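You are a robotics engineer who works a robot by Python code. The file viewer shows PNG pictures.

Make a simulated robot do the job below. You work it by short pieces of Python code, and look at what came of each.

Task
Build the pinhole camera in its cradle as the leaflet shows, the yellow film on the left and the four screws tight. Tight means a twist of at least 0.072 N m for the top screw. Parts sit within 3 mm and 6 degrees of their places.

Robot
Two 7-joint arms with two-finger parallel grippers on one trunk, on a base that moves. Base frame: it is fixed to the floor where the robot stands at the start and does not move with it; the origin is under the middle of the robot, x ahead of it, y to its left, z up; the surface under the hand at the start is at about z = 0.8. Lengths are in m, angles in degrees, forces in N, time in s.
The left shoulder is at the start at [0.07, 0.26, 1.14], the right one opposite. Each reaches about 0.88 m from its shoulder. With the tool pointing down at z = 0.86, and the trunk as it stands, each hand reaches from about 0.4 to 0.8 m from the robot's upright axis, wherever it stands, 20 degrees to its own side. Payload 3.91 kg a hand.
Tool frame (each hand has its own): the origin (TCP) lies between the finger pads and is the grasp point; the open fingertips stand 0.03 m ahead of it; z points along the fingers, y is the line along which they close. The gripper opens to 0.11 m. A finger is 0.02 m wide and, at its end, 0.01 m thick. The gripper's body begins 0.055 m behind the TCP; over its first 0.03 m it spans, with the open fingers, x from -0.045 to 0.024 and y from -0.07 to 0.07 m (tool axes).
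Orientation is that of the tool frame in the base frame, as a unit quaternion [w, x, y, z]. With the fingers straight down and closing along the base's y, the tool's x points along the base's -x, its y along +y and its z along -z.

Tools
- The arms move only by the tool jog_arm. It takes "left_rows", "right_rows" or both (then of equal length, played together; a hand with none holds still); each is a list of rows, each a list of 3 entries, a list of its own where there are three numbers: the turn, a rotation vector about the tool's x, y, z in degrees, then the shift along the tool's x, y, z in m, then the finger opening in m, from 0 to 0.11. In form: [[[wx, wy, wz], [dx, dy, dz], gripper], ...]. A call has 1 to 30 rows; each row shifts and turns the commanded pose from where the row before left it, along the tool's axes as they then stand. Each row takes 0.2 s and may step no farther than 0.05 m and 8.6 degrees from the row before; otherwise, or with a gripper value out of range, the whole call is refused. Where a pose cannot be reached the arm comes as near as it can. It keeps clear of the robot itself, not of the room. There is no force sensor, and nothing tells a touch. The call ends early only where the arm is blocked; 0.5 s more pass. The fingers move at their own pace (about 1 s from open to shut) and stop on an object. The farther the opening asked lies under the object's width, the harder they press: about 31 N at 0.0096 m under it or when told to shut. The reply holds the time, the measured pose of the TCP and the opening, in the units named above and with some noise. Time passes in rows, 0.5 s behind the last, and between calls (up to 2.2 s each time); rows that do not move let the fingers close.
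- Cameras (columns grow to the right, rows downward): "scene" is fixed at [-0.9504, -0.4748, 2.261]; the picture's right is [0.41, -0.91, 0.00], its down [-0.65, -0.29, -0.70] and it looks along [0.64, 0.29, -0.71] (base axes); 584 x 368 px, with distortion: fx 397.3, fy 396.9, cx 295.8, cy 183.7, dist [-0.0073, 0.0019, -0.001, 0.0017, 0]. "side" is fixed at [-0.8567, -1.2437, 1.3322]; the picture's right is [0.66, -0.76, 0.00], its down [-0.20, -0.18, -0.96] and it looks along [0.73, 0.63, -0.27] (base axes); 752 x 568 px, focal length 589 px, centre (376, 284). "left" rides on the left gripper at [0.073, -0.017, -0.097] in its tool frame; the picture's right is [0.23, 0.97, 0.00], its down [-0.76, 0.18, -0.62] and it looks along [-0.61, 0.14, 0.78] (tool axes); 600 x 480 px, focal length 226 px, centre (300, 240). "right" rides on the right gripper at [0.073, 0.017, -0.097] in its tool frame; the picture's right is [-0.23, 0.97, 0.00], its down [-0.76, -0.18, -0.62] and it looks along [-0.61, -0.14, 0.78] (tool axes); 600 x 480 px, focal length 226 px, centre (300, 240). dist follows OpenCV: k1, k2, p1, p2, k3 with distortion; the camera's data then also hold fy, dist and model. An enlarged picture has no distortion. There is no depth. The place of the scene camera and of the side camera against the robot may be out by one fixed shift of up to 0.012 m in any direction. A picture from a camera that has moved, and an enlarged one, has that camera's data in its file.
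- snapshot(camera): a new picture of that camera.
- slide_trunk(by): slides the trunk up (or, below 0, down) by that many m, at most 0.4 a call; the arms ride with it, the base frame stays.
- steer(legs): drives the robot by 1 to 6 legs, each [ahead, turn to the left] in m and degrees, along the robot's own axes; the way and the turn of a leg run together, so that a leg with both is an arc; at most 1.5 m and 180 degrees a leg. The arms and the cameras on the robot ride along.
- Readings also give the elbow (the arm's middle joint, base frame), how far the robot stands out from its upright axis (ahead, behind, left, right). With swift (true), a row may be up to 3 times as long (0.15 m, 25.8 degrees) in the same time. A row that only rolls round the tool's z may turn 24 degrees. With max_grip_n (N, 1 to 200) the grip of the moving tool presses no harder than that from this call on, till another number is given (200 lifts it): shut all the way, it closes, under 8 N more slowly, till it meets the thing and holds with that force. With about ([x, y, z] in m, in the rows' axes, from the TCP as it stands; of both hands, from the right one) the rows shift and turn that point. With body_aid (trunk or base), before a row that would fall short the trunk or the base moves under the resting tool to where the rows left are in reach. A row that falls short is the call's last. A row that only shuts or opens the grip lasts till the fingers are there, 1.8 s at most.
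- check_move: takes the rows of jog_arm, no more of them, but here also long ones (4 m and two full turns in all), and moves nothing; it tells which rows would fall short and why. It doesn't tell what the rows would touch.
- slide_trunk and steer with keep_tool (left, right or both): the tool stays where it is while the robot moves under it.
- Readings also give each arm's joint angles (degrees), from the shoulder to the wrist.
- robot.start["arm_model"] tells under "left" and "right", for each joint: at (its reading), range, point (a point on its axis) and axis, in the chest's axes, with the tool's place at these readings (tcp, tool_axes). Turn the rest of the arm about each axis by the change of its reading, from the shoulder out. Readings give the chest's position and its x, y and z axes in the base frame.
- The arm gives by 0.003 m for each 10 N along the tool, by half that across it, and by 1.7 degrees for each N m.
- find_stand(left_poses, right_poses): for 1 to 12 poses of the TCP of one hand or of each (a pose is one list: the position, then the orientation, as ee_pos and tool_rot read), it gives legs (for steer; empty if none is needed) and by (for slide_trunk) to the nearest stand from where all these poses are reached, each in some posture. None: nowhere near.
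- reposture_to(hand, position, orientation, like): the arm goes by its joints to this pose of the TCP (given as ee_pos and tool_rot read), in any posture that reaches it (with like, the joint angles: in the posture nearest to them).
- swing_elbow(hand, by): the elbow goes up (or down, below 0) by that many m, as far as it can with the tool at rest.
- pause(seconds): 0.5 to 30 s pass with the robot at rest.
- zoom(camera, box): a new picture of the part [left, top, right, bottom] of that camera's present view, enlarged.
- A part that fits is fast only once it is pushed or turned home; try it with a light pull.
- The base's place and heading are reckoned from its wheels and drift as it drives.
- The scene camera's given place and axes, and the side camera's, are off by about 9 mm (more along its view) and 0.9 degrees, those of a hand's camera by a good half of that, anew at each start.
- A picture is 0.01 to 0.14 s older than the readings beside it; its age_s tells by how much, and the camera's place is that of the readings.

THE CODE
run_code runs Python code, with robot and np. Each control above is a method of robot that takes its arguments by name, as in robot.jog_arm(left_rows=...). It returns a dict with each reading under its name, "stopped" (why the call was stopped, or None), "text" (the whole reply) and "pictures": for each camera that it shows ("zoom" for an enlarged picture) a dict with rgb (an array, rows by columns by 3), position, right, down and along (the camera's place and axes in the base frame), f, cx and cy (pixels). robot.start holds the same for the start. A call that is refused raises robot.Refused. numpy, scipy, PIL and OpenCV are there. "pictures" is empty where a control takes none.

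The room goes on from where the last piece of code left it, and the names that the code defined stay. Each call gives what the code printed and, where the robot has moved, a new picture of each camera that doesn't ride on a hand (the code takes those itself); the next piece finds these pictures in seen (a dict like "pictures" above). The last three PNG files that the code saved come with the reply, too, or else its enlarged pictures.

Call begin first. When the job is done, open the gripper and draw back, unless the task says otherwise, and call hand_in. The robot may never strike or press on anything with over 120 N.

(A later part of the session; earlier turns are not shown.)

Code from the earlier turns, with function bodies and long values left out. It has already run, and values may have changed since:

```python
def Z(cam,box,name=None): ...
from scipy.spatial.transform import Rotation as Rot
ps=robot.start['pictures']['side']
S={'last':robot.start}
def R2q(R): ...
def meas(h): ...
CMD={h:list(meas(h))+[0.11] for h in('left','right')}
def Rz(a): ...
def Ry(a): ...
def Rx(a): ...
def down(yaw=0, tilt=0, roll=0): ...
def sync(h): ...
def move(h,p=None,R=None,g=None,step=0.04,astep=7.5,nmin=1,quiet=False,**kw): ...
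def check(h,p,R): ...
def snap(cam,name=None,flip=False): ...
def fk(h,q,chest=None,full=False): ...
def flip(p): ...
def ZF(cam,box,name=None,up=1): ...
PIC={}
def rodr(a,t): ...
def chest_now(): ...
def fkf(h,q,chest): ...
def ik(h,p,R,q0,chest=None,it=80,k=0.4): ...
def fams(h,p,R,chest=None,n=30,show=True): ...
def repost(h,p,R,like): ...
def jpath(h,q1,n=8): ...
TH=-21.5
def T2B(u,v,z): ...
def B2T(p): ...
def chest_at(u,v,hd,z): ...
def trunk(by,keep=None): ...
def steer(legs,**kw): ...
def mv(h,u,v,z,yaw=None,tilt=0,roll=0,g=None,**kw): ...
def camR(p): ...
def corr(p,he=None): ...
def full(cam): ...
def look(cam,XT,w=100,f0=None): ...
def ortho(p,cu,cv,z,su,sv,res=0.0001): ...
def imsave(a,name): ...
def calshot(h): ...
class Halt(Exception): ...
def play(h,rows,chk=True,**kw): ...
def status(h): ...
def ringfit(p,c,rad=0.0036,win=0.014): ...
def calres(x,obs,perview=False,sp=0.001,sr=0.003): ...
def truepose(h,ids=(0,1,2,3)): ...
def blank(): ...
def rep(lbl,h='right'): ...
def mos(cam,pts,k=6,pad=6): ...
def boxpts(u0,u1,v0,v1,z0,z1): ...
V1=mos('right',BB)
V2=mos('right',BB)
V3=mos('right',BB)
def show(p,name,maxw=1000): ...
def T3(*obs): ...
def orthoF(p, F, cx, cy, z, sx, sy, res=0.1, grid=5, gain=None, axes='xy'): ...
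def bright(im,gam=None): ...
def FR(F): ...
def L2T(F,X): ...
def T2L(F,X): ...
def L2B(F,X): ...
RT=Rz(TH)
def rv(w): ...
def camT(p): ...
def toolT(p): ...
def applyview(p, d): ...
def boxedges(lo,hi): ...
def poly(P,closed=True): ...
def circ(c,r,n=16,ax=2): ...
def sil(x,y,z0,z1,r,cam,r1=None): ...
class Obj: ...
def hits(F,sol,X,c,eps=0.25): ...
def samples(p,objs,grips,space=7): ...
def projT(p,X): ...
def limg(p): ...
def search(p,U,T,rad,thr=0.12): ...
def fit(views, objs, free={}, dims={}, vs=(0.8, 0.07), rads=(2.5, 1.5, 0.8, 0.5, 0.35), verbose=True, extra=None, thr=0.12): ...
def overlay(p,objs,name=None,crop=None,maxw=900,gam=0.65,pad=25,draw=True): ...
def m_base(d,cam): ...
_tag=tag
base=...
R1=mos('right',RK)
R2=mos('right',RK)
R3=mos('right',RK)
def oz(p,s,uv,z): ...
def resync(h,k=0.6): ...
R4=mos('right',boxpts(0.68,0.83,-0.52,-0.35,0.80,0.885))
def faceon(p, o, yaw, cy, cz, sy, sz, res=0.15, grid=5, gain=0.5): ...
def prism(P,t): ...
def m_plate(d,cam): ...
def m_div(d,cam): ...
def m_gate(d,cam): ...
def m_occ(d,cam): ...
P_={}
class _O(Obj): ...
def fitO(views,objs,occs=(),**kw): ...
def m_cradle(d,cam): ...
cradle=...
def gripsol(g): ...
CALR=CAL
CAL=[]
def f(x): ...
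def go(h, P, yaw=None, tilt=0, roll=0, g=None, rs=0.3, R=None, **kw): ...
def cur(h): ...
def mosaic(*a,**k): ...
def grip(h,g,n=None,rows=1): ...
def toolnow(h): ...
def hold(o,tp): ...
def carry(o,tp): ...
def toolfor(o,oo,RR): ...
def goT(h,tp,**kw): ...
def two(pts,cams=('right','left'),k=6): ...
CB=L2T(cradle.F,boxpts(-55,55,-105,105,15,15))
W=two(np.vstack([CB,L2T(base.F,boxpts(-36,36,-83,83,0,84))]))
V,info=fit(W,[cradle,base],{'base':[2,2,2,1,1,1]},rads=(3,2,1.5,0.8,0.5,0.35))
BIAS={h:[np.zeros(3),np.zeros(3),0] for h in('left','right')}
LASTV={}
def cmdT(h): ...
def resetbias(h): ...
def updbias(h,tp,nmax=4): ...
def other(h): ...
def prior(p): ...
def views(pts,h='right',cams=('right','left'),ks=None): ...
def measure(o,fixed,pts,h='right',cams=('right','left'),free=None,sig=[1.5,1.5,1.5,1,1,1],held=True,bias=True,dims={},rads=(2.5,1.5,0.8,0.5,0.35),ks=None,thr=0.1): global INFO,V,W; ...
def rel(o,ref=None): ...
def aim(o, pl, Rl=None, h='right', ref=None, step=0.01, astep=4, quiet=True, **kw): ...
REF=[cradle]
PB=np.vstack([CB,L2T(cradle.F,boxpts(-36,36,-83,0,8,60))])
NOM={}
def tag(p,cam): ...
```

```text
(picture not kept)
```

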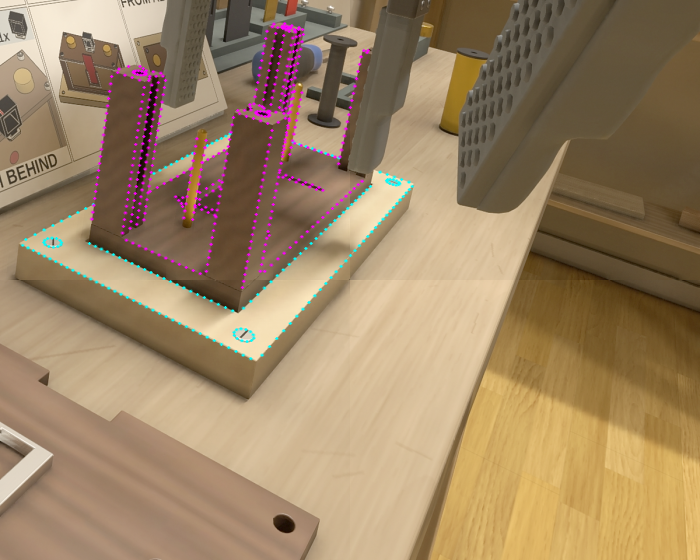

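```python
print('leaflet top right',T3((ps,1,(540,226)),(PIC['l1'],1,(543,201))),'bottom right',T3((ps,1,(487,330)),(PIC['l1'],1,(550,344))))
REF[0]=base
G90=RT.T@down(TH+90); G270=RT.T@down(TH+270)
def pickplate(o,depth=18,y=0,G=G90,op=24,lift=22,n=None,h='right',top=995):
    Rt=o.R@G; P=L2T(o.F,(0,y,30-depth)); up=o.R[:,2]
    goT(h,(np.r_[(P+up*50)[:2],max(cur(h)[2],P[2]+50)],Rt),g=op,quiet=True)
    goT(h,(P+up*35,Rt),quiet=True,rs=0.4); goT(h,(P,Rt),step=0.012,rs=0)
    grip(h,0,n,rows=2); hold(o,(P,Rt))
    goT(h,(P+up*lift,Rt),step=0.006,rs=0,quiet=True); goT(h,(np.r_[(P+up*lift)[:2],top],Rt),step=0.03)
    carry(o,toolnow(h)); resetbias(h)
go('right',(500,-170,970),quiet=True)
go('right',(570,-400,985),90,quiet=True)
pickplate(P_['d1'])
Z('side',[490,240,610,360],'a.png');
```

```text
leaflet top right (array([ 759.5, -301.4, 1060.7]), [0.43, 0.43]) bottom right (array([ 606.4, -298.5,  796.1]), [3.47, 3.47])
r T [ 682.3 -398.6  891.2] err [-1.6 -1.4 -0.4] rot [-0.04  0.12  0.12] g 24.2 J [82, 45, -117, 81, -59, 2, 57]
right opening 1.7
r T [ 683.1 -398.7  996.1] err [-1.8 -1.5  1.1] rot [ 0.02  0.21 -0.04] g 1.7 J [96, 50, -116, 92, -70, 6, 62]
at 181 s; pictures: scene, side, a.png
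```

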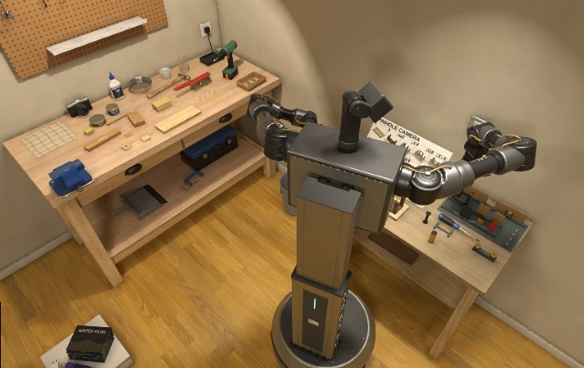

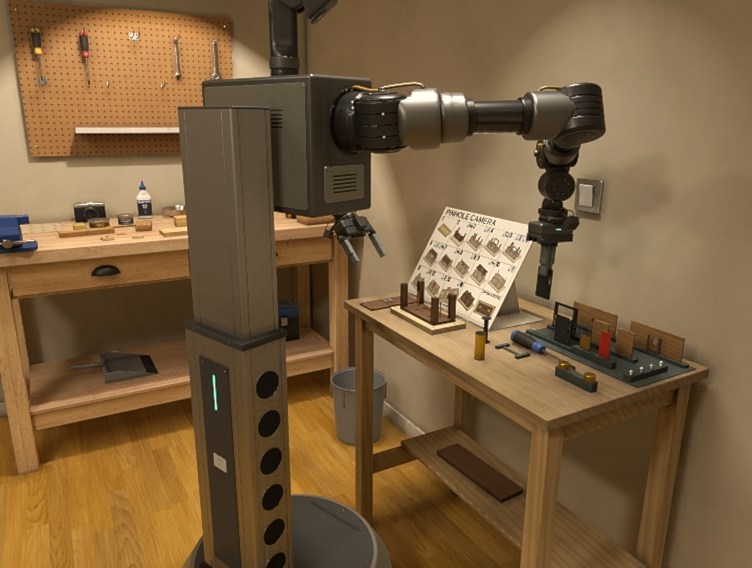

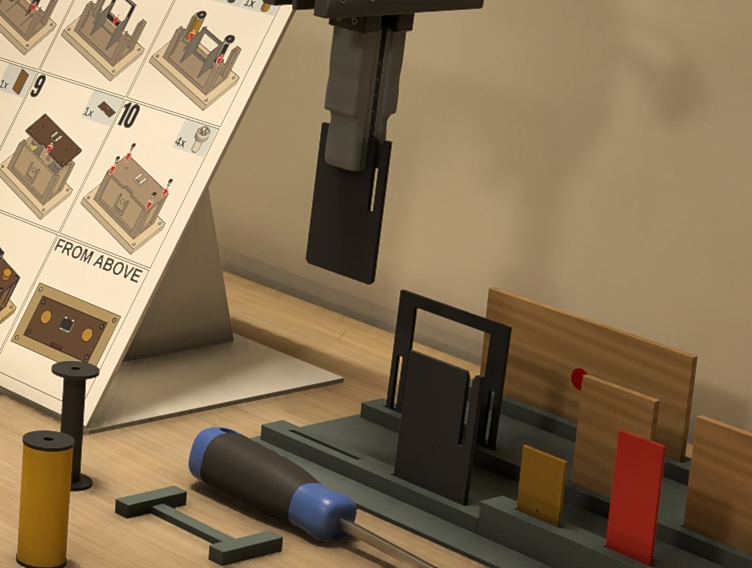

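```python
d1=P_['d1']
go('right',(550,-370,990),110,quiet=True)
go('right',(505,-220,990),170,quiet=True)
aim(d1,(0,33,84+90),90,step=0.04,astep=7.5); resync('right',.5)
aim(d1,(0,33,16+78+12),90,step=0.02)
def around(c,r=(35,35,30)): return L2T(base.F,boxpts(c[0]-r[0],c[0]+r[0],c[1]-r[1],c[1]+r[1],c[2]-r[2],c[2]+r[2]))
PA=L2T(base.F,boxpts(-36,36,-50,83,8,100))
FIX=[cradle,base]
measure(d1,FIX,PA,dims={('d1','H'):1},sig=[2,2,2,1.5,1.5,1.5],rads=(3,2,1.5,0.8,0.5,0.35)); print(d1.d)
def shows(o,crop,fix=None,maxw=600,name='a.png',draw=True,gam=0.6):
    ims=[overlay(p,list(FIX if fix is None else fix)+[o],crop=crop,maxw=maxw,draw=draw,gam=gam) for p in V]; H=max(i.shape[0] for i in ims)
    imsave(np.hstack([np.pad(i,((0,H-i.shape[0]),(0,4),(0,0))) for i in ims]),name)
shows(d1,L2T(base.F,boxpts(-30,30,25,41,14,106)),maxw=700)
```

```text
d1 @[ -0.83  32.51 104.33] [-0.09  0.09 89.45] | 104/123 141/169  slip [-0.4  0.   0.2] [-0.1 -0.1 -0.5] dev [-0.4 -0.6 -1.8]
{'t': 2.9, 'w': 48, 'H': np.float64(76.8251402125433), 'yn': -17, 'wn': 4, 'dn': 39, 'ch': 1.3}
at 187 s; pictures: scene, side, z.png, a.png
```

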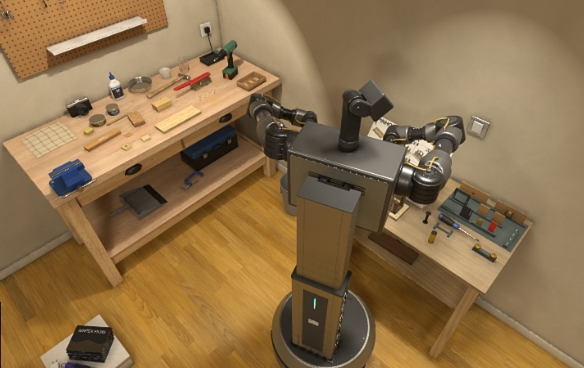

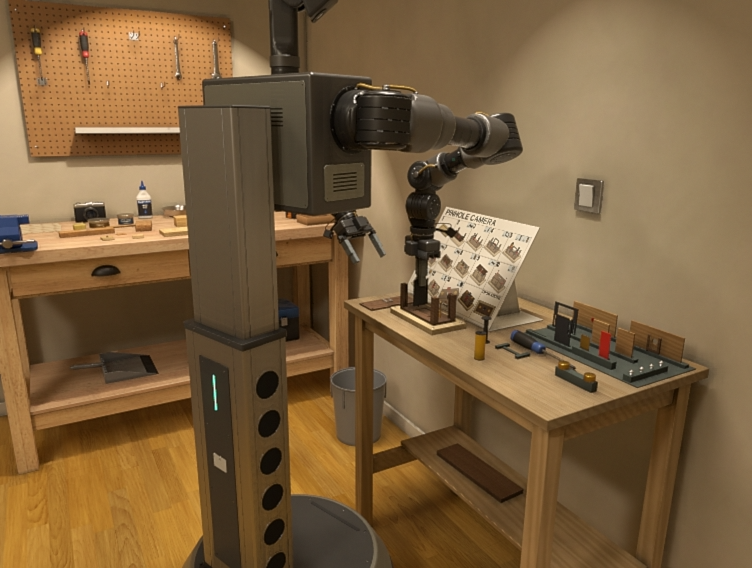

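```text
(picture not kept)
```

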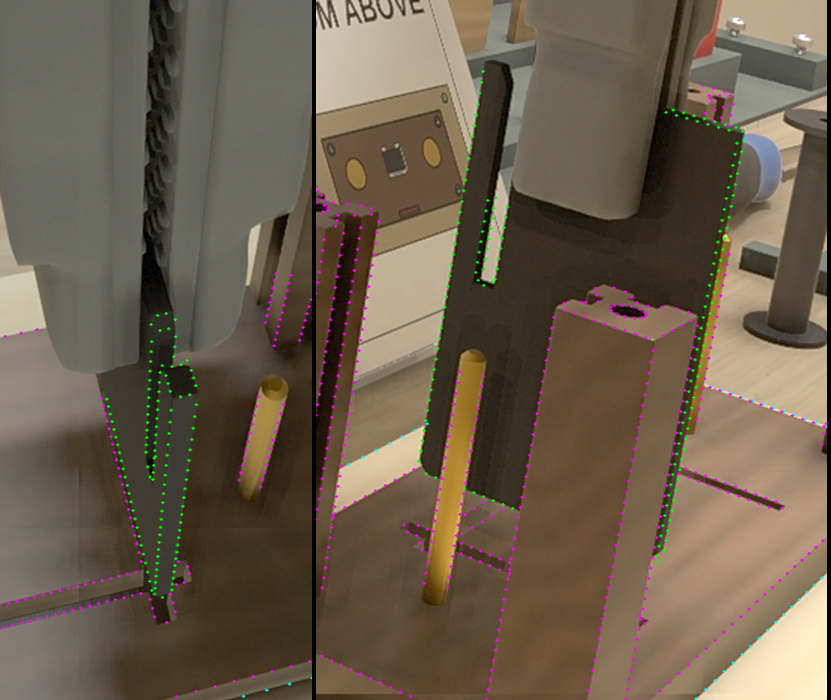

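```python
def tipof(o): return np.array(getattr(o,'tip',(0,0,0)),float)
def tipL(o,ref=None): return T2L((ref or REF[0]).F,L2T(o.F,tipof(o)))
def rel(o,ref=None):
    ref=ref or REF[0]; return '%s @%s %s'%(o.name,tipL(o,ref).round(2),Rot.from_matrix(ref.R.T@o.R).as_euler('xyz',degrees=True).round(1))
def aim(o,pl,Rl=None,h='right',ref=None,step=0.01,astep=4,quiet=True,**kw):
    ref=ref or REF[0]; Rl=np.eye(3) if Rl is None else (Rz(Rl) if np.isscalar(Rl) else Rl)
    tp=toolfor(o,L2T(ref.F,np.array(pl,float)-Rl@tipof(o)),ref.R@Rl); B=BIAS[h]
    return goT(h,(tp[0]-B[0],rv(-B[1])@tp[1]),rs=0,step=step,astep=astep,quiet=quiet,**kw)
for k in('d1','d2','gate'): P_[k].d['H']=77.5; P_[k].tip=(0,0,-77.5)
for z in (21,18.5,18,14):
    aim(d1,(0,33,z),90); measure(d1,FIX,PA,bias=z>17)
shows(d1,L2T(base.F,boxpts(-30,30,25,41,14,50)),maxw=500)
```

```text
d1 @[ 1.42 32.16 22.76] [-0.1  0.1 90.3] | 110/125 102/154  slip [ 0.3 -0.2  0.6] [-0.   0.   0.4] dev [ 1.  -0.4  1.2]
d1 @[-0.29 32.12 19.02] [ 0.2 -0.  90.3] | 103/122 145/180  slip [-0.  0.  0.] [ 0.1  0.3 -0.1] dev [-0.1 -0.9  0.5]
d1 @[-0.34 32.48 19.09] [ 0.1  0.  90.3] | 103/123 141/181  slip [ 0. -0. -0.] [-0.1 -0.   0. ] dev [-0.2 -0.5  1.1]
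d1 @[-1.34 33.68 14.1 ] [ 0.1 -0.1 89.4] | 89/97 140/170  slip [-0.3  0.2 -0.6] [ 0.2 -0.1 -0.4] dev [-0.9  0.4  0.7]
at 189 s; pictures: scene, side, z.png, a.png
```

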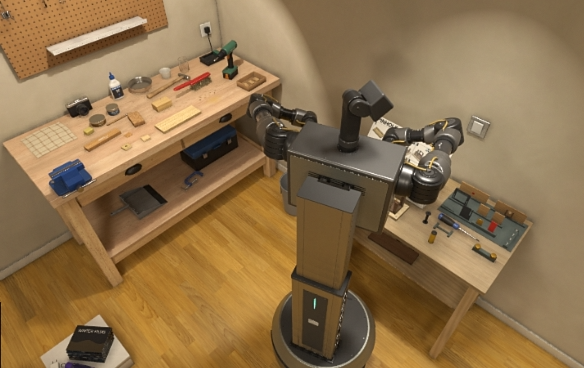

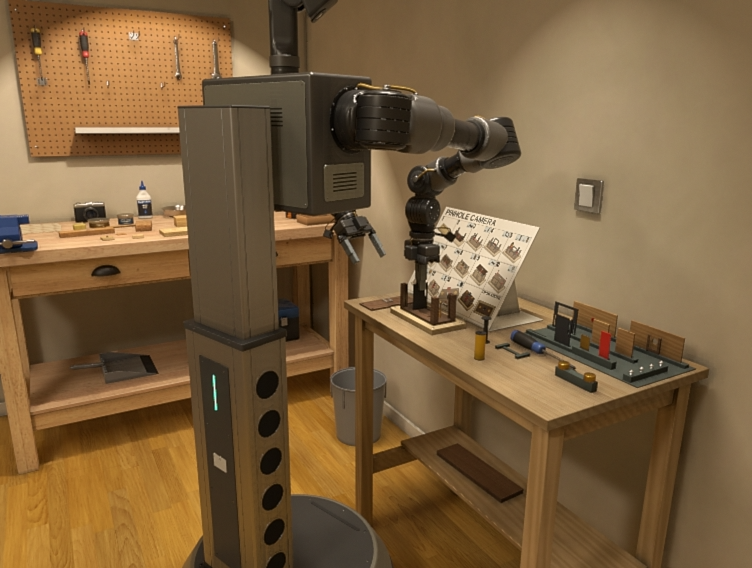

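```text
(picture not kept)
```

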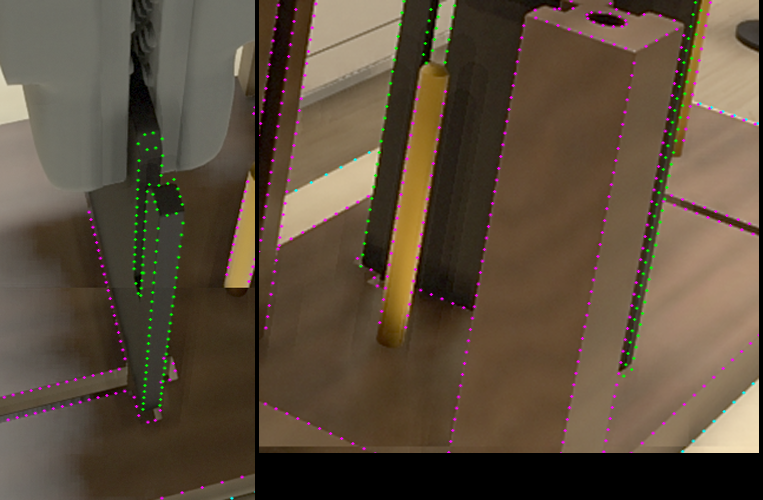

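```python
_measure=measure
def measure(o,fixed,pts,**kw):
    fr=dict(kw.pop('free',None) or {})
    if o is not base and base in fixed: fr.setdefault('base',[0.5,0.5,0.03,0.01,0.01,0.2])
    old=(base.o.copy(),base.R.copy())
    r=_measure(o,fixed,pts,free=fr,**kw)
    if o is not base:
        if np.abs(base.o-old[0]).max()>0.25: print('   ',rel(base,cradle))
    return r
measure(d1,FIX,PA,bias=False)
shows(d1,L2T(base.F,boxpts(-26,26,30,36,14,25)),maxw=500,draw=False,gam=0.45)
```

```text
d1 @[-1.36 33.72 14.12] [ 0.  -0.1 89.4] | 89/97 141/170  slip [-0. -0.  0.] [ 0. -0. -0.] dev [-0.9  0.3  0.7]
at 189 s; pictures: z.png, a.png
```

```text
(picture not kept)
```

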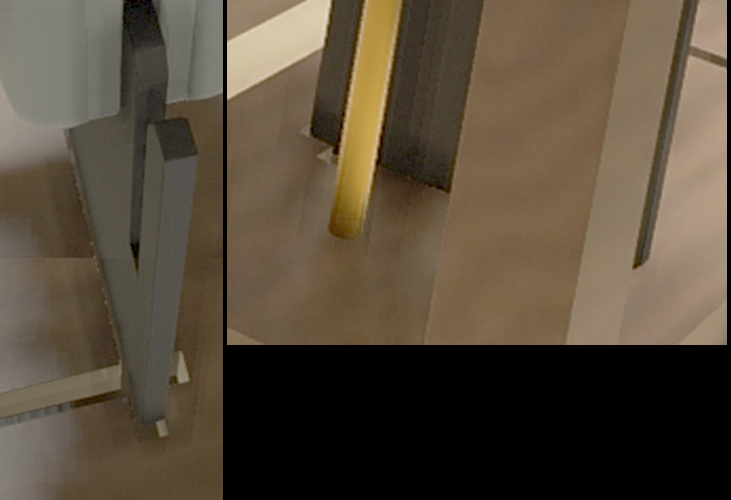

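```python
for z in (11,8,5.5):
    aim(d1,(0,33,z),90); measure(d1,FIX,PA,bias=False,sig=[1,1,1,.3,.3,.3]); status('right')
    if tipL(d1)[2]>z+2: break
```

```text
d1 @[ 0.17 31.89 11.36] [ 0.  -0.1 89.9] | 22/97 104/162  slip [ 0.6 -1.3 -0.3] [-0.  -0.1  0. ] dev [-0.4  0.1  0.7]
r T [ 496.6 -121.1  909. ] err [-0.6 -1.7  0.2] rot [ 0.01 -0.09  0.06] g 1.7 J [84, 10, -116, 100, -64, -10, 19]
d1 @[ 0.82 30.51  8.1 ] [-0.1  0.1 89.8] | 16/92 89/149  slip [ 0.9 -1.7 -0.6] [-0.1 -0.  -0. ] dev [-0.3 -0.4  0.7]
r T [ 495.7 -119.3  905.9] err [-0.8 -1.3 -0.2] rot [-0.13 -0.18  0.  ] g 1.7 J [84, 9, -116, 100, -64, -10, 19]
d1 @[ 0.77 30.5   5.99] [-0.2  0.4 89.6] | 36/92 113/133  slip [-0.1 -0.2 -0. ] [ 0.  -0.1  0. ] dev [ 0.6 -1.   0.5]
    base @[-0.19  0.77  7.6 ] [-0.  -0.   0.3]
r T [ 495.5 -118.   903.9] err [ 0.1 -1.9 -0.3] rot [-0.53 -0.29 -0.22] g 1.7 J [84, 9, -116, 99, -64, -10, 19]
at 191 s; pictures: scene, side, z.png
```

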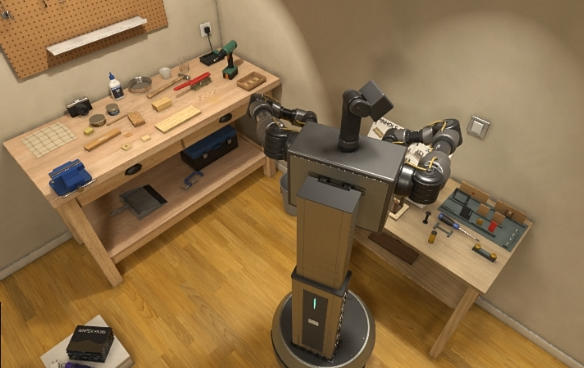

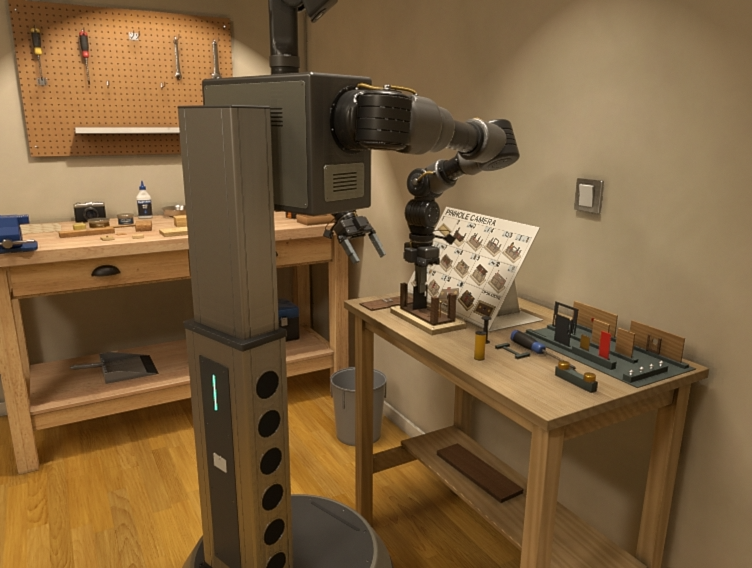

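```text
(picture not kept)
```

```python
import copy
def occl(o):
    q=copy.copy(o); q.name='_'+o.name; m=o.model; q.model=lambda d,c:([],m(d,c)[1]); return q
def measure(o,fixed,pts,h='right',cams=('right','left'),free=None,sig=[.5,.5,.5,.4,.4,.4],held=True,bias=True,dims={},rads=(1.0,0.6,0.35),ks=None,thr=0.1,keep=0.6,again=False):
    global V,INFO,W
    if not again: W=views(pts,h,cams,ks)
    fr=dict(free or {}); fixed=list(fixed)
    if base in fixed and o is not base: fr.setdefault('base',[0.4,0.4,0.02,0.01,0.01,0.15])
    b0=base.o.copy(); att=[(x,(x.o-base.o)@base.R,base.R.T@x.R) for x in fixed if getattr(x,'inbase',False)]
    hv=cams.index(h) if h in cams else None
    if held: carry(o,toolT(W[hv]) if hv is not None else toolnow(h))
    V,I1=fit(W,[occl(x) if getattr(x,'inbase',False) and not getattr(x,'ref',False) else x for x in fixed]+[occl(o)],fr,rads=(2.5,1.5,0.8,0.5,0.35),verbose=False,thr=thr)
    for x,a,b in att: x.o=base.o+base.R@a; x.R=base.R@b
    for p in V: LASTV[p['cam']]=p
    if held and hv is not None: tp=toolT(V[hv]); carry(o,tp)
    V,INFO=fit(V,[occl(x) for x in fixed]+[o],{o.name:sig},dims,vs=(0.05,0.01),rads=rads,verbose=False,thr=thr)
    Q=[INFO['q'].get((i,o.name),(0,0)) for i in range(len(V))]; s=''
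    if held and hv is not None:
        tp=toolT(V[hv]); old=o.rel; hold(o,tp)
        s=' slip %s %s dev %s'%((tp[1]@(o.rel[0]-old[0])).round(1),Rot.from_matrix(tp[1]@o.rel[1]@old[1].T@tp[1].T).as_rotvec(degrees=True).round(1),(tp[0]-cmdT(h)[0]-BIAS[h][0]).round(1))
        if any(a<keep*b for a,b in Q): o.rel=old; s+=' (POOR)'
        if bias: updbias(h,tp)
    ql=[tuple(np.sum([v for k,v in I1['q'].items() if k[0]==i] or [(0,0)],0)) for i in range(len(V))]
    print(rel(o),'|',' '.join('%d/%d'%q for q in Q),'loc',' '.join('%d/%d'%q for q in ql),s)
    if np.abs(base.o-b0).max()>0.25: print('   ',rel(base,cradle))
    return V
d1.rel=(np.array([0,0,11.5]),G90.T)
aim(d1,(0,33,7),90); measure(d1,FIX,PA,bias=False)
shows(d1,L2T(base.F,boxpts(-30,30,25,41,14,86)),maxw=600)
```

```text
d1 @[-0.31 33.15  7.15] [-0.1  0.  90.1] | 88/95 61/136 loc 842/1261 821/959  slip [-0.1 -0.2 -0.2] [-0.  -0.  -0.1] dev [-0.4  0.4  0.3] (POOR)
at 191 s; pictures: scene, side, z.png, a.png
```

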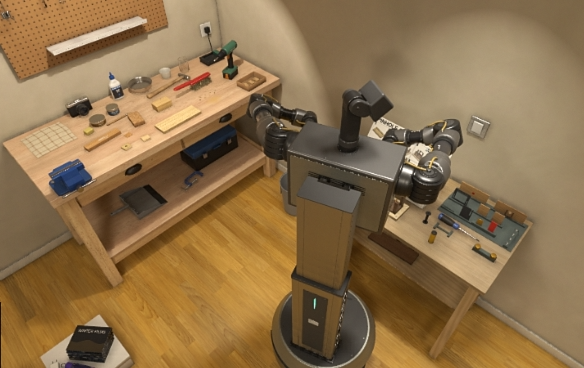

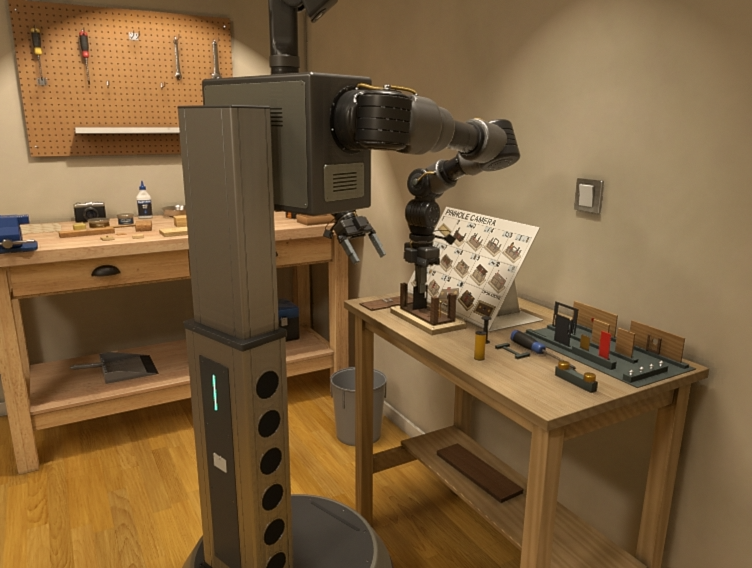

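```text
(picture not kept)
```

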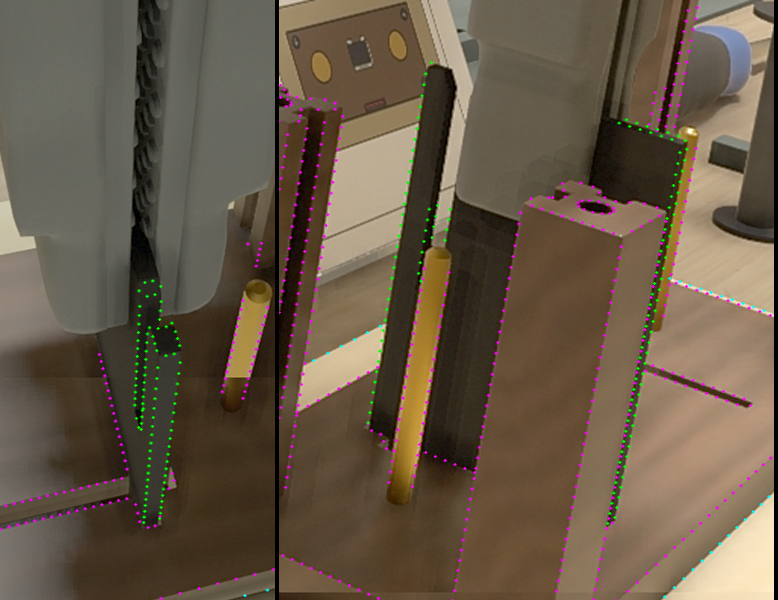

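```python
aim(d1,(0,33,3.5),90,step=0.002); measure(d1,FIX,PA,bias=False,sig=[.5,.5,1,.4,.4,.4]); status('right')
aim(d1,(0,33,tipL(d1)[2]),90)
grip('right',14)
go('right',cur('right')+[0,0,40],step=0.012,rs=0,quiet=True)
measure(d1,FIX,PA,held=False,sig=[.5,.5,.5,1,.4,.4],rads=(2,1.5,1,0.6,0.35))
shows(d1,L2T(base.F,boxpts(-30,30,25,41,14,86)),maxw=500)
```

```text
d1 @[-0.19 33.26  5.45] [-0.   0.1 90.1] | 83/92 106/147 loc 861/1289 816/962  slip [-0.1 -0.2 -0.4] [ 0.  -0.1 -0.2] dev [-0.   0.6  2.4]
r T [ 496.7 -119.5  902.4] err [ 0.1 -0.9  1.5] rot [-0.22  0.03  0.46] g 1.7 J [83, 9, -116, 99, -64, -11, 18]
right opening 13.7
d1 @[ 0.01 32.58  6.66] [-0.1  0.2 90. ] | 7/98 79/202 loc 659/908 881/1024
at 194 s; pictures: scene, side, z.png, a.png
```

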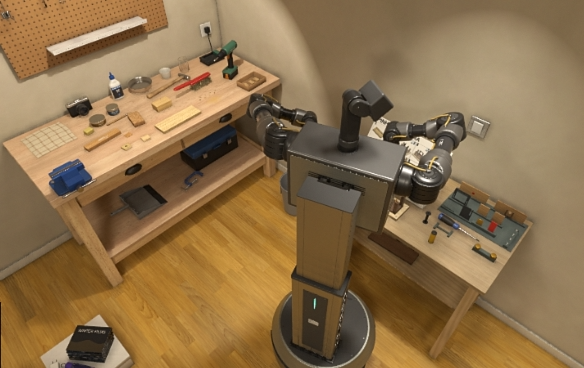

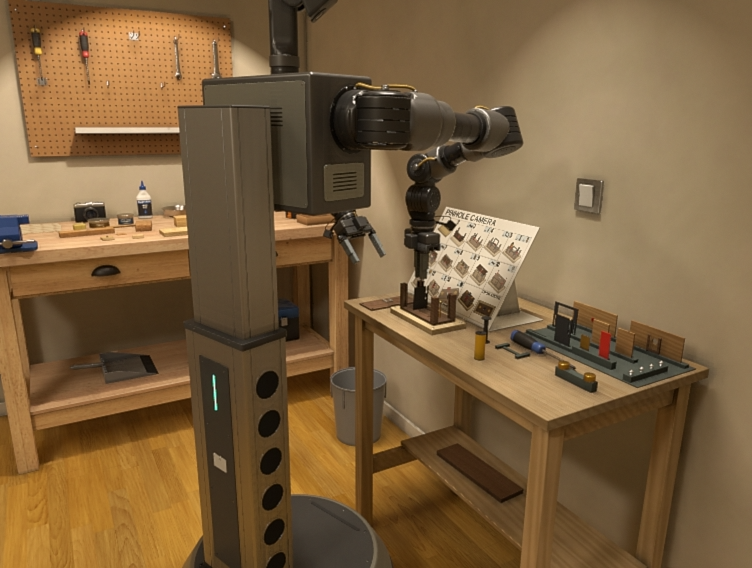

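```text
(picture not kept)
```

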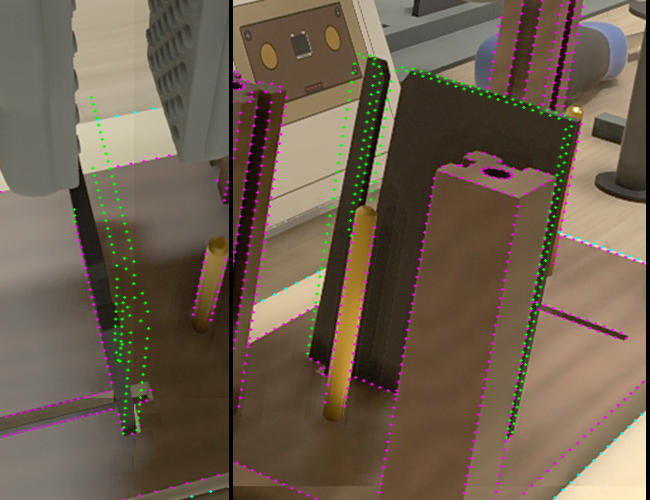

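```python
def setL(o,pl,ang):
    o.R=base.R@Rot.from_euler('xyz',ang,degrees=True).as_matrix(); o.o=L2T(base.F,pl)-o.R@tipof(o)
def multi(o,fixed,starts,sig=[.4,.4,.4,.5,.4,.4],rads=(1.5,1,0.6,0.35),Vs=None):
    best=None
    for pl,ang in starts:
        setL(o,pl,ang)
        try: _,I=fit(Vs or V,[occl(x) for x in fixed]+[o],{o.name:sig},vs=(0.05,0.01),rads=rads,verbose=False,thr=0.1)
        except ValueError: continue
        Q=[v for k,v in I['q'].items()]; sc=sum(a for a,b in Q)/max(1,sum(b for a,b in Q))
        if best is None or sc>best[0]: best=(sc,o.o.copy(),o.R.copy(),Q)
    o.o,o.R=best[1:3]; print(rel(o),best[3])
def divlean(o,y): multi(o,[x for x in FIX if x is not o],[((0,y+a*0.08,6),(0,-a,90)) for a in(-4,-3,-2,-1,0,1,2,3,4)]); print(' top y',T2L(base.F,o.o).round(1))
divlean(d1,33); d1.inbase=True; FIX=[cradle,base,d1]
shows(d1,L2T(base.F,boxpts(-30,30,25,41,14,86)),fix=[],maxw=400)
```

```text
d1 @[-0.44 33.44  5.55] [ 0.1 -4.  89.8] [(45, 77), (168, 197)]
 top y [-0.3 28.1 82.9]
at 194 s; pictures: a.png
```

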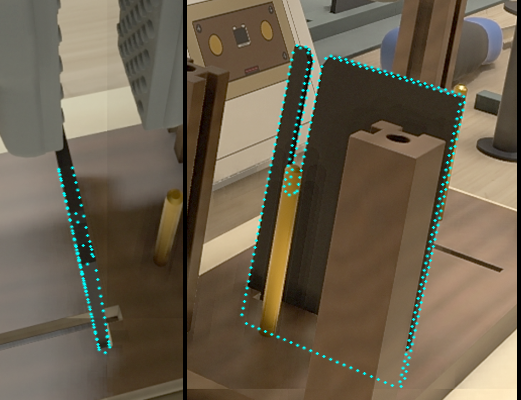

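```python
d2=P_['d2']
go('right',(505,-200,990),170,quiet=True)
go('right',(560,-390,990),100,quiet=True)
pickplate(d2)
go('right',(550,-380,990),110,quiet=True)
go('right',(505,-240,995),170,quiet=True)
aim(d2,(0,-33,100),90,step=0.04,astep=7.5); resync('right',.5)
aim(d2,(0,-33,26),90,step=0.02)
PA=L2T(base.F,boxpts(-36,36,-83,60,8,100))
measure(d2,FIX,PA,sig=[1,1,1,.5,.5,.5],rads=(1.5,1,0.6,0.35))
for z in (20,18.5):
    aim(d2,(0,-33,z),90); measure(d2,FIX,PA)
shows(d2,L2T(base.F,boxpts(-30,30,-41,-25,14,106)),maxw=500)
```

```text
r T [ 687.5 -471.6  891.4] err [ 1.5  0.8 -0.3] rot [-0.08  0.07  0.09] g 24.1 J [81, 54, -115, 80, -60, 2, 47]
right opening 1.8
r T [ 685.8 -473.6  995.6] err [-1.2 -1.3  0.6] rot [-0.2  -0.12  0.1 ] g 1.8 J [96, 58, -115, 90, -72, 5, 52]
d2 @[  0.68 -32.71  25.64] [-0.   0.1 89.7] | 118/123 101/148 loc 1013/1308 723/861  slip [ 0.  -0.1  0.4] [ 0.1  0.1 -0.2] dev [ 0.6  0.6 -0.7]
d2 @[  1.24 -33.93  20.2 ] [ 0.   0.  90.1] | 110/123 89/133 loc 1019/1328 719/862  slip [ 0.1 -0.   0.1] [ 0.  0. -0.] dev [ 1.2 -0.9  0.1]
d2 @[ -0.02 -33.25  18.1 ] [-0.1  0.3 90.4] | 106/125 86/140 loc 1039/1360 707/862  slip [-0.2  0.  -0.1] [-0.1 -0.2  0.2] dev [ 0.1  0.2 -0.3]
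at 211 s; pictures: scene, side, z.png, a.png
```

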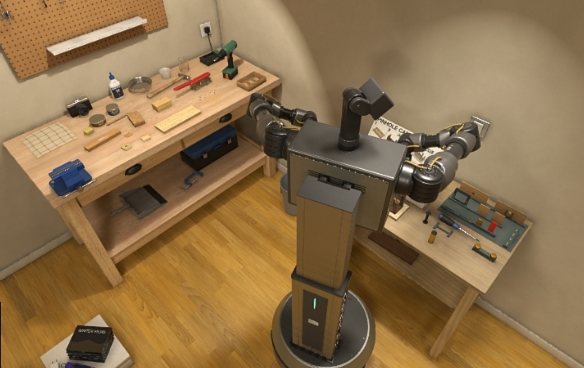

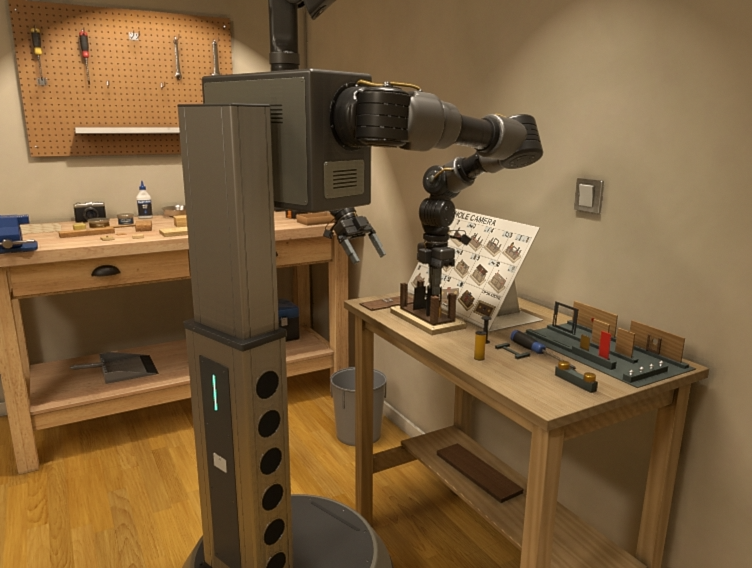

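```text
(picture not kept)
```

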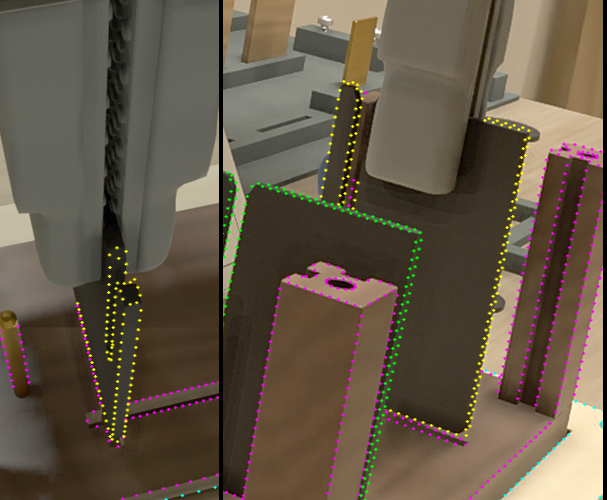

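```python
def enter(o,xy,Rl,zm,press=2.8,tries=6,need=1.3,h='right',**kw):
    off=np.zeros(2)
    for i in range(tries):
        aim(o,np.r_[np.array(xy)+off,zm-press],Rl,h=h,step=0.002); measure(o,FIX,PA,bias=False,h=h,**kw)
        t=tipL(o)
        if t[2]<zm-need: return True
        off=np.clip(off-0.8*(t[:2]-xy),-2,2)
    return False
def sink(o,xy,Rl,zs,lag=2.0,h='right',step=0.003,**kw):
    for z in zs:
        aim(o,np.r_[xy,z],Rl,h=h,step=step); measure(o,FIX,PA,bias=False,h=h,**kw)
        if tipL(o)[2]>z+lag: return False
    return True
if enter(d2,(0,-33),90,16):
    sink(d2,(0,-33),90,(10,7,3.2))
```

```text
d2 @[ -1.02 -31.76  16.16] [ 0.  -0.2 90. ] | 115/124 81/131 loc 1057/1363 693/848  slip [ 0.1 -0.   0. ] [ 0.1  0.1 -0.1] dev [-1.1  1.   2.9]
d2 @[ -1.01 -31.72  16.22] [ 0.3 -0.5 89.9] | 115/124 93/137 loc 1068/1376 713/852  slip [0. 0. 0.] [ 0.1  0.  -0.1] dev [-1.5  1.3  3. ]
d2 @[ -0.46 -32.07  16.17] [ 0.3 -0.8 89.9] | 109/124 91/138 loc 1033/1370 710/854  slip [-0.1  0.  -0.1] [ 0.1 -0.  -0. ] dev [-1.6  1.7  3. ]
d2 @[  1.37 -33.42  14.9 ] [ 0.2 -0.8 89.8] | 88/97 76/117 loc 1037/1370 703/856  slip [ 0.1 -0.   0.1] [ 0.   0.1 -0. ] dev [-0.3  0.   1.6]
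    base @[0.01 0.29 7.59] [-0.  -0.   0.3]
d2 @[  1.28 -33.37  14.85] [ 0.2 -0.8 89.7] | 88/97 77/119 loc 1043/1372 701/856  slip [ 0.1 -0.   0. ] [ 0.   0.1 -0.1] dev [0.6 0.1 1.6]
d2 @[ -0.03 -33.03  13.31] [-0.1 -0.3 90.2] | 87/97 77/119 loc 1089/1371 701/857  slip [-0.1  0.  -0.1] [-0.  -0.  -0.1] dev [-0.1  0.5  0.2]
    base @[ 0.02 -0.06  7.58] [-0.  -0.   0.3]
d2 @[  0.32 -33.06   9.88] [-0.3 -0.1 90.1] | 88/95 71/109 loc 1111/1402 700/856  slip [-0.  0. -0.] [-0.1 -0.  -0.1] dev [-0.  -0.2 -0.1]
d2 @[ -0.23 -32.76   6.95] [ 0.1 -0.2 90. ] | 86/93 62/103 loc 1138/1424 698/857  slip [ 0.1  0.  -0.1] [-0.1  0.  -0. ] dev [-0.1 -0.2  0. ]
d2 @[ -0.14 -32.78   5.93] [-0.  -0.1 90. ] | 84/91 50/90 loc 1135/1429 689/844  slip [-0.   0.  -0.1] [-0.1  0.   0. ] dev [-0.2  0.2  2.8] (POOR)
at 217 s; pictures: scene, side, z.png
```

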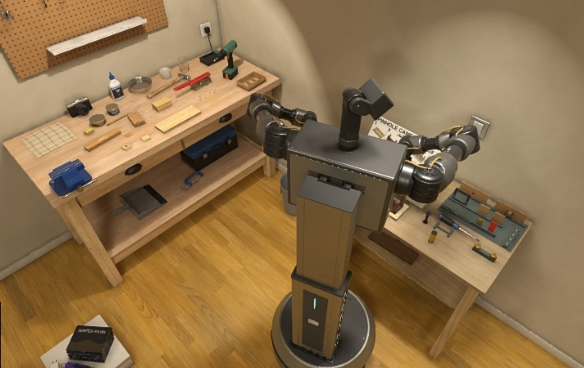

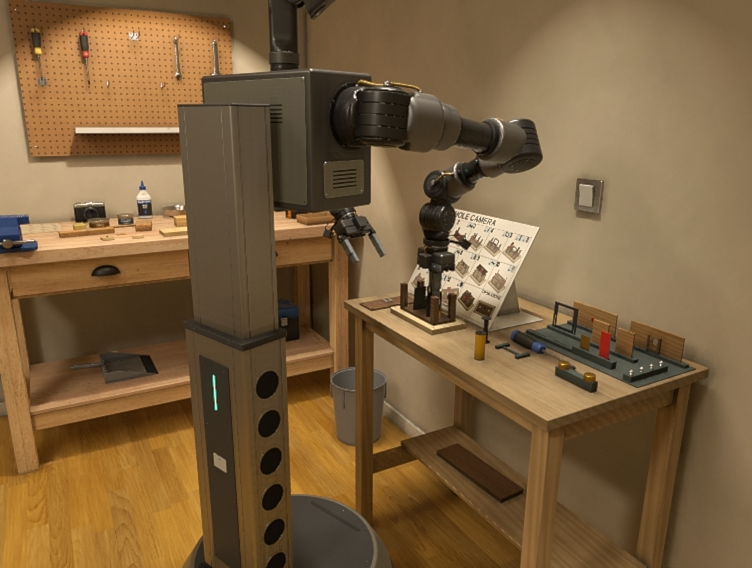

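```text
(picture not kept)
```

```python
aim(d2,(0,-32.8,5.8),Rx(2.5)@Rz(90))
grip('right',14)
go('right',cur('right')+[0,0,50],step=0.012,rs=0,quiet=True)
go('right',cur('right')+[-10,25,10],quiet=True)
measure(d2,FIX,PA,held=False)
divlean(d2,-33); d2.inbase=True; FIX=[cradle,base,d1,d2]; divlean(d1,33)
shows(d2,L2T(base.F,boxpts(-30,30,-41,41,14,86)),fix=[occl(base),d1],maxw=500)
```

```text
right opening 13.8
d2 @[ -0.15 -33.11   6.17] [-0.  -0.1 90. ] | 22/128 38/135 loc 840/1136 744/915 
d2 @[  0.07 -32.78   5.8 ] [-0.1 -3.2 90.1] [(99, 118), (68, 135)]
 top y [ -0.1 -37.1  83.2]
d1 @[-0.16 33.26  5.58] [-0.1 -4.2 89.9] [(102, 123), (150, 196)]
 top y [-0.3 27.6 82.9]
at 221 s; pictures: scene, side, z.png, a.png
```

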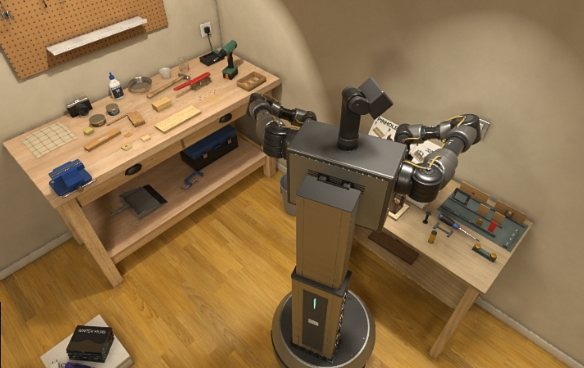

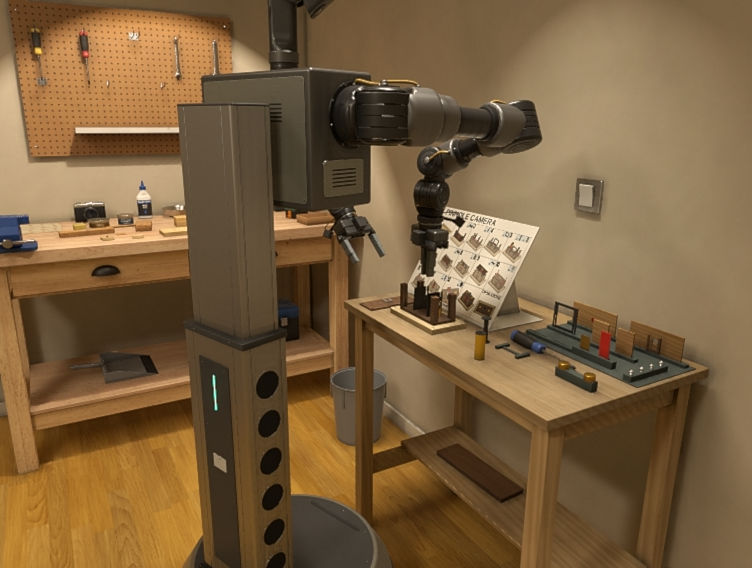

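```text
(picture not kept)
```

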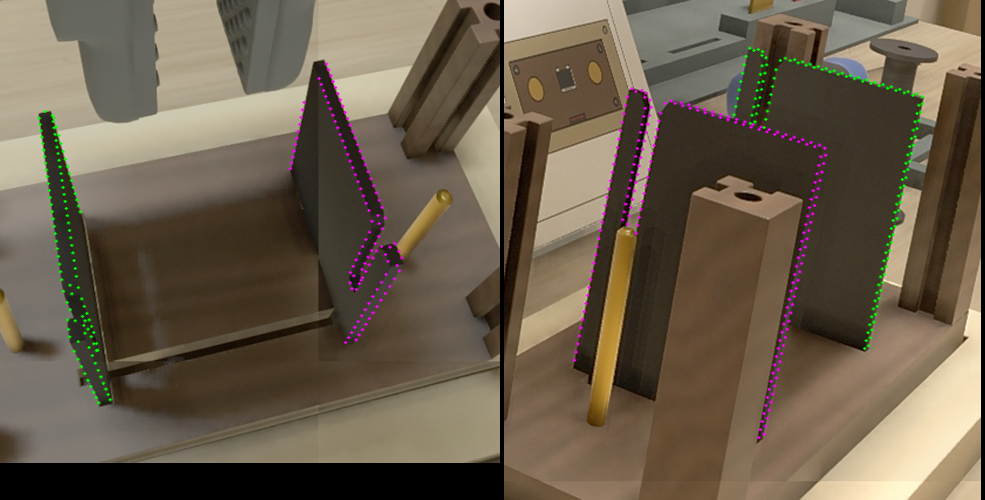

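```python
gate=P_['gate']
go('right',(505,-220,990),170,quiet=True)
go('right',(560,-400,990),100,quiet=True)
go('right',(700,-410,990),91,quiet=True)
pickplate(gate,depth=14,top=1000)
go('right',(560,-390,1000),90,quiet=True)
aim(gate,(17,-30,105),0,step=0.04,astep=7.5); resync('right',.5)
aim(gate,(17,-2.25,93),0,step=0.02)
PA=L2T(base.F,boxpts(-36,36,-83,60,8,130))
measure(gate,FIX,PA,sig=[1,1,1,.5,.5,.5],rads=(1.5,1,0.6,0.35))
aim(gate,(17,-2.25,87),0); measure(gate,FIX,PA)
shows(gate,L2T(base.F,boxpts(5,30,-45,45,60,150)),maxw=600)
```

```text
r T [ 758.  -403.5  894.9] err [-1.5  1.7 -0.7] rot [-0.17  0.24  0.32] g 24.2 J [79, 36, -114, 53, -63, 12, 41]
right opening 2.0
r T [ 760.5 -404.2 1001.2] err [-0.1  1.   1.2] rot [-0.31  0.05 -0.25] g 2.0 J [94, 42, -115, 66, -72, 13, 46]
gate @[18.23 -3.9  92.92] [-0.2 -0.1 -0.2] | 155/187 192/252 loc 493/726 760/910  slip [-0.1 -0.4  0.9] [-0.2 -0.1 -0.1] dev [ 1.2 -0.8 -1. ]
gate @[17.73 -3.02 86.67] [-0.2 -0.1  0.2] | 155/187 209/269 loc 479/734 752/902  slip [ 0.  0. -0.] [-0.1 -0.  -0.1] dev [ 0.6 -0.4 -0.3]
at 237 s; pictures: scene, side, z.png, a.png
```

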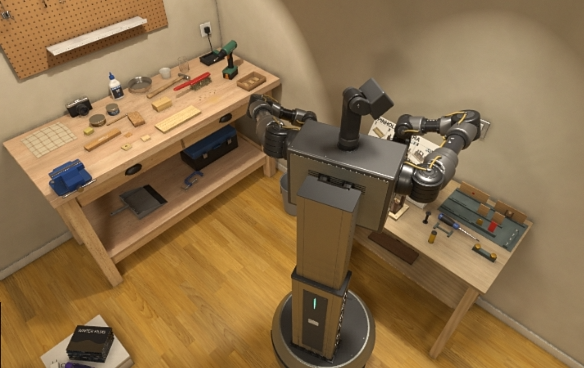

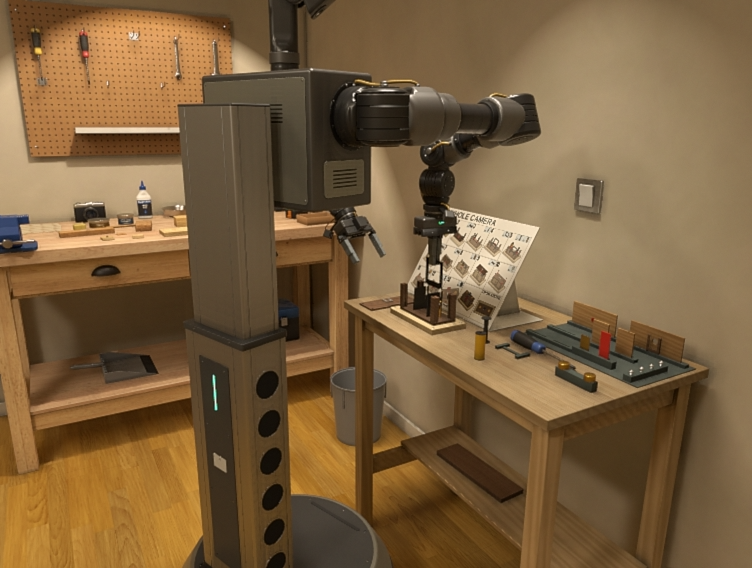

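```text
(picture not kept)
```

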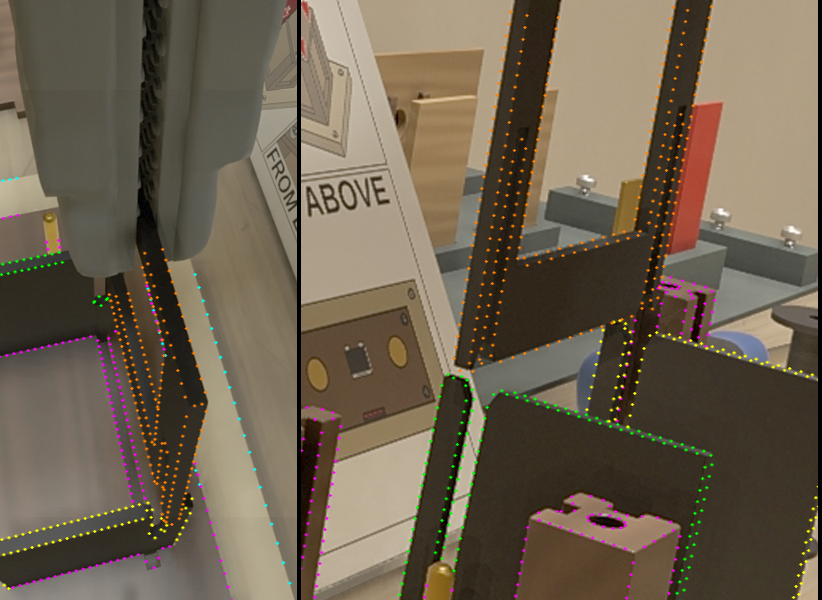

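```python
ok=enter(gate,(16.9,-2.25),0,83,press=4,need=2.2)
if ok: ok=sink(gate,(16.9,-2.25),0,(72,60,48))
print(ok)
if ok: ok=enter(gate,(16.9,-2.25),0,44,press=3.5,need=2.2,tries=3)
print(ok)
shows(gate,L2T(base.F,boxpts(5,30,-45,45,30,120)),maxw=500)
```

```text
gate @[16.51 -2.33 79.2 ] [-0.2 -0.2  0.3] | 161/187 228/275 loc 544/747 760/898  slip [-0.   0.1  0.1] [ 0.1 -0.   0. ] dev [-0.6  0.1  0.1]
gate @[16.87 -1.79 72.2 ] [-0.1 -0.1  0.2] | 162/187 226/280 loc 539/744 743/896  slip [ 0.  -0.  -0.1] [ 0.  -0.  -0.1] dev [-0.3  0.9  0.3]
gate @[16.94 -1.81 60.23] [-0.1 -0.1  0.3] | 162/185 223/264 loc 560/754 746/892  slip [-0. -0.  0.] [-0. -0.  0.] dev [-0.1  0.7  0.2]
gate @[16.93 -2.65 49.16] [-0.2 -0.2  0.2] | 156/179 186/206 loc 604/798 745/895  slip [ 0.  0. -0.] [-0.  0. -0.] dev [-0.3 -0.   1.2]
True
gate @[16.84 -2.54 40.98] [-0.2 -0.1  0.3] | 159/175 151/169 loc 627/792 745/896  slip [-0.  -0.1  0.1] [ 0. -0.  0.] dev [-0.2  0.   0.4]
True
at 242 s; pictures: scene, side, z.png, a.png
```

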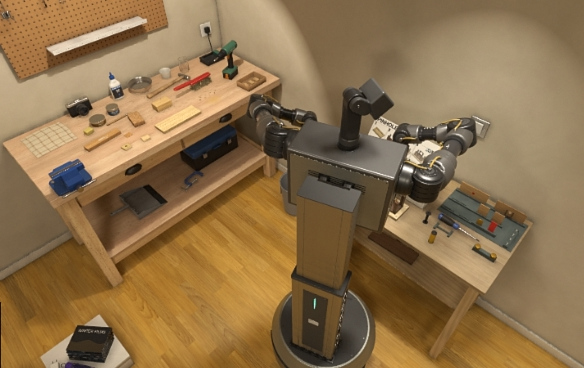

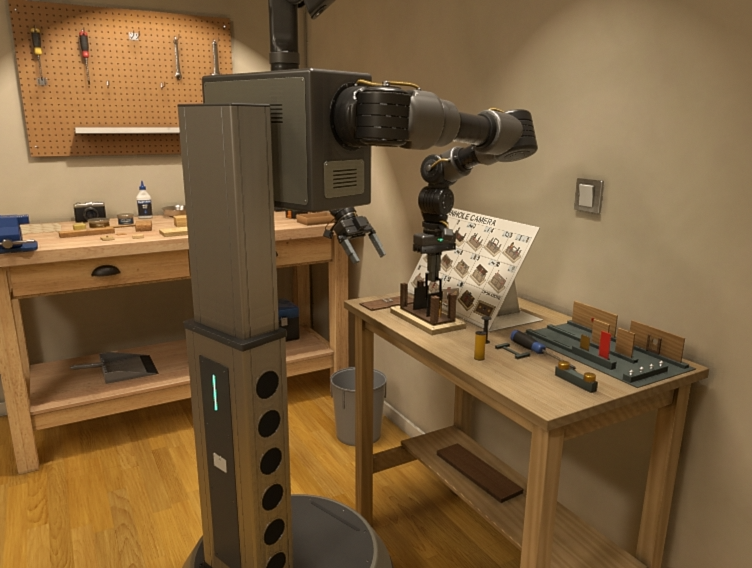

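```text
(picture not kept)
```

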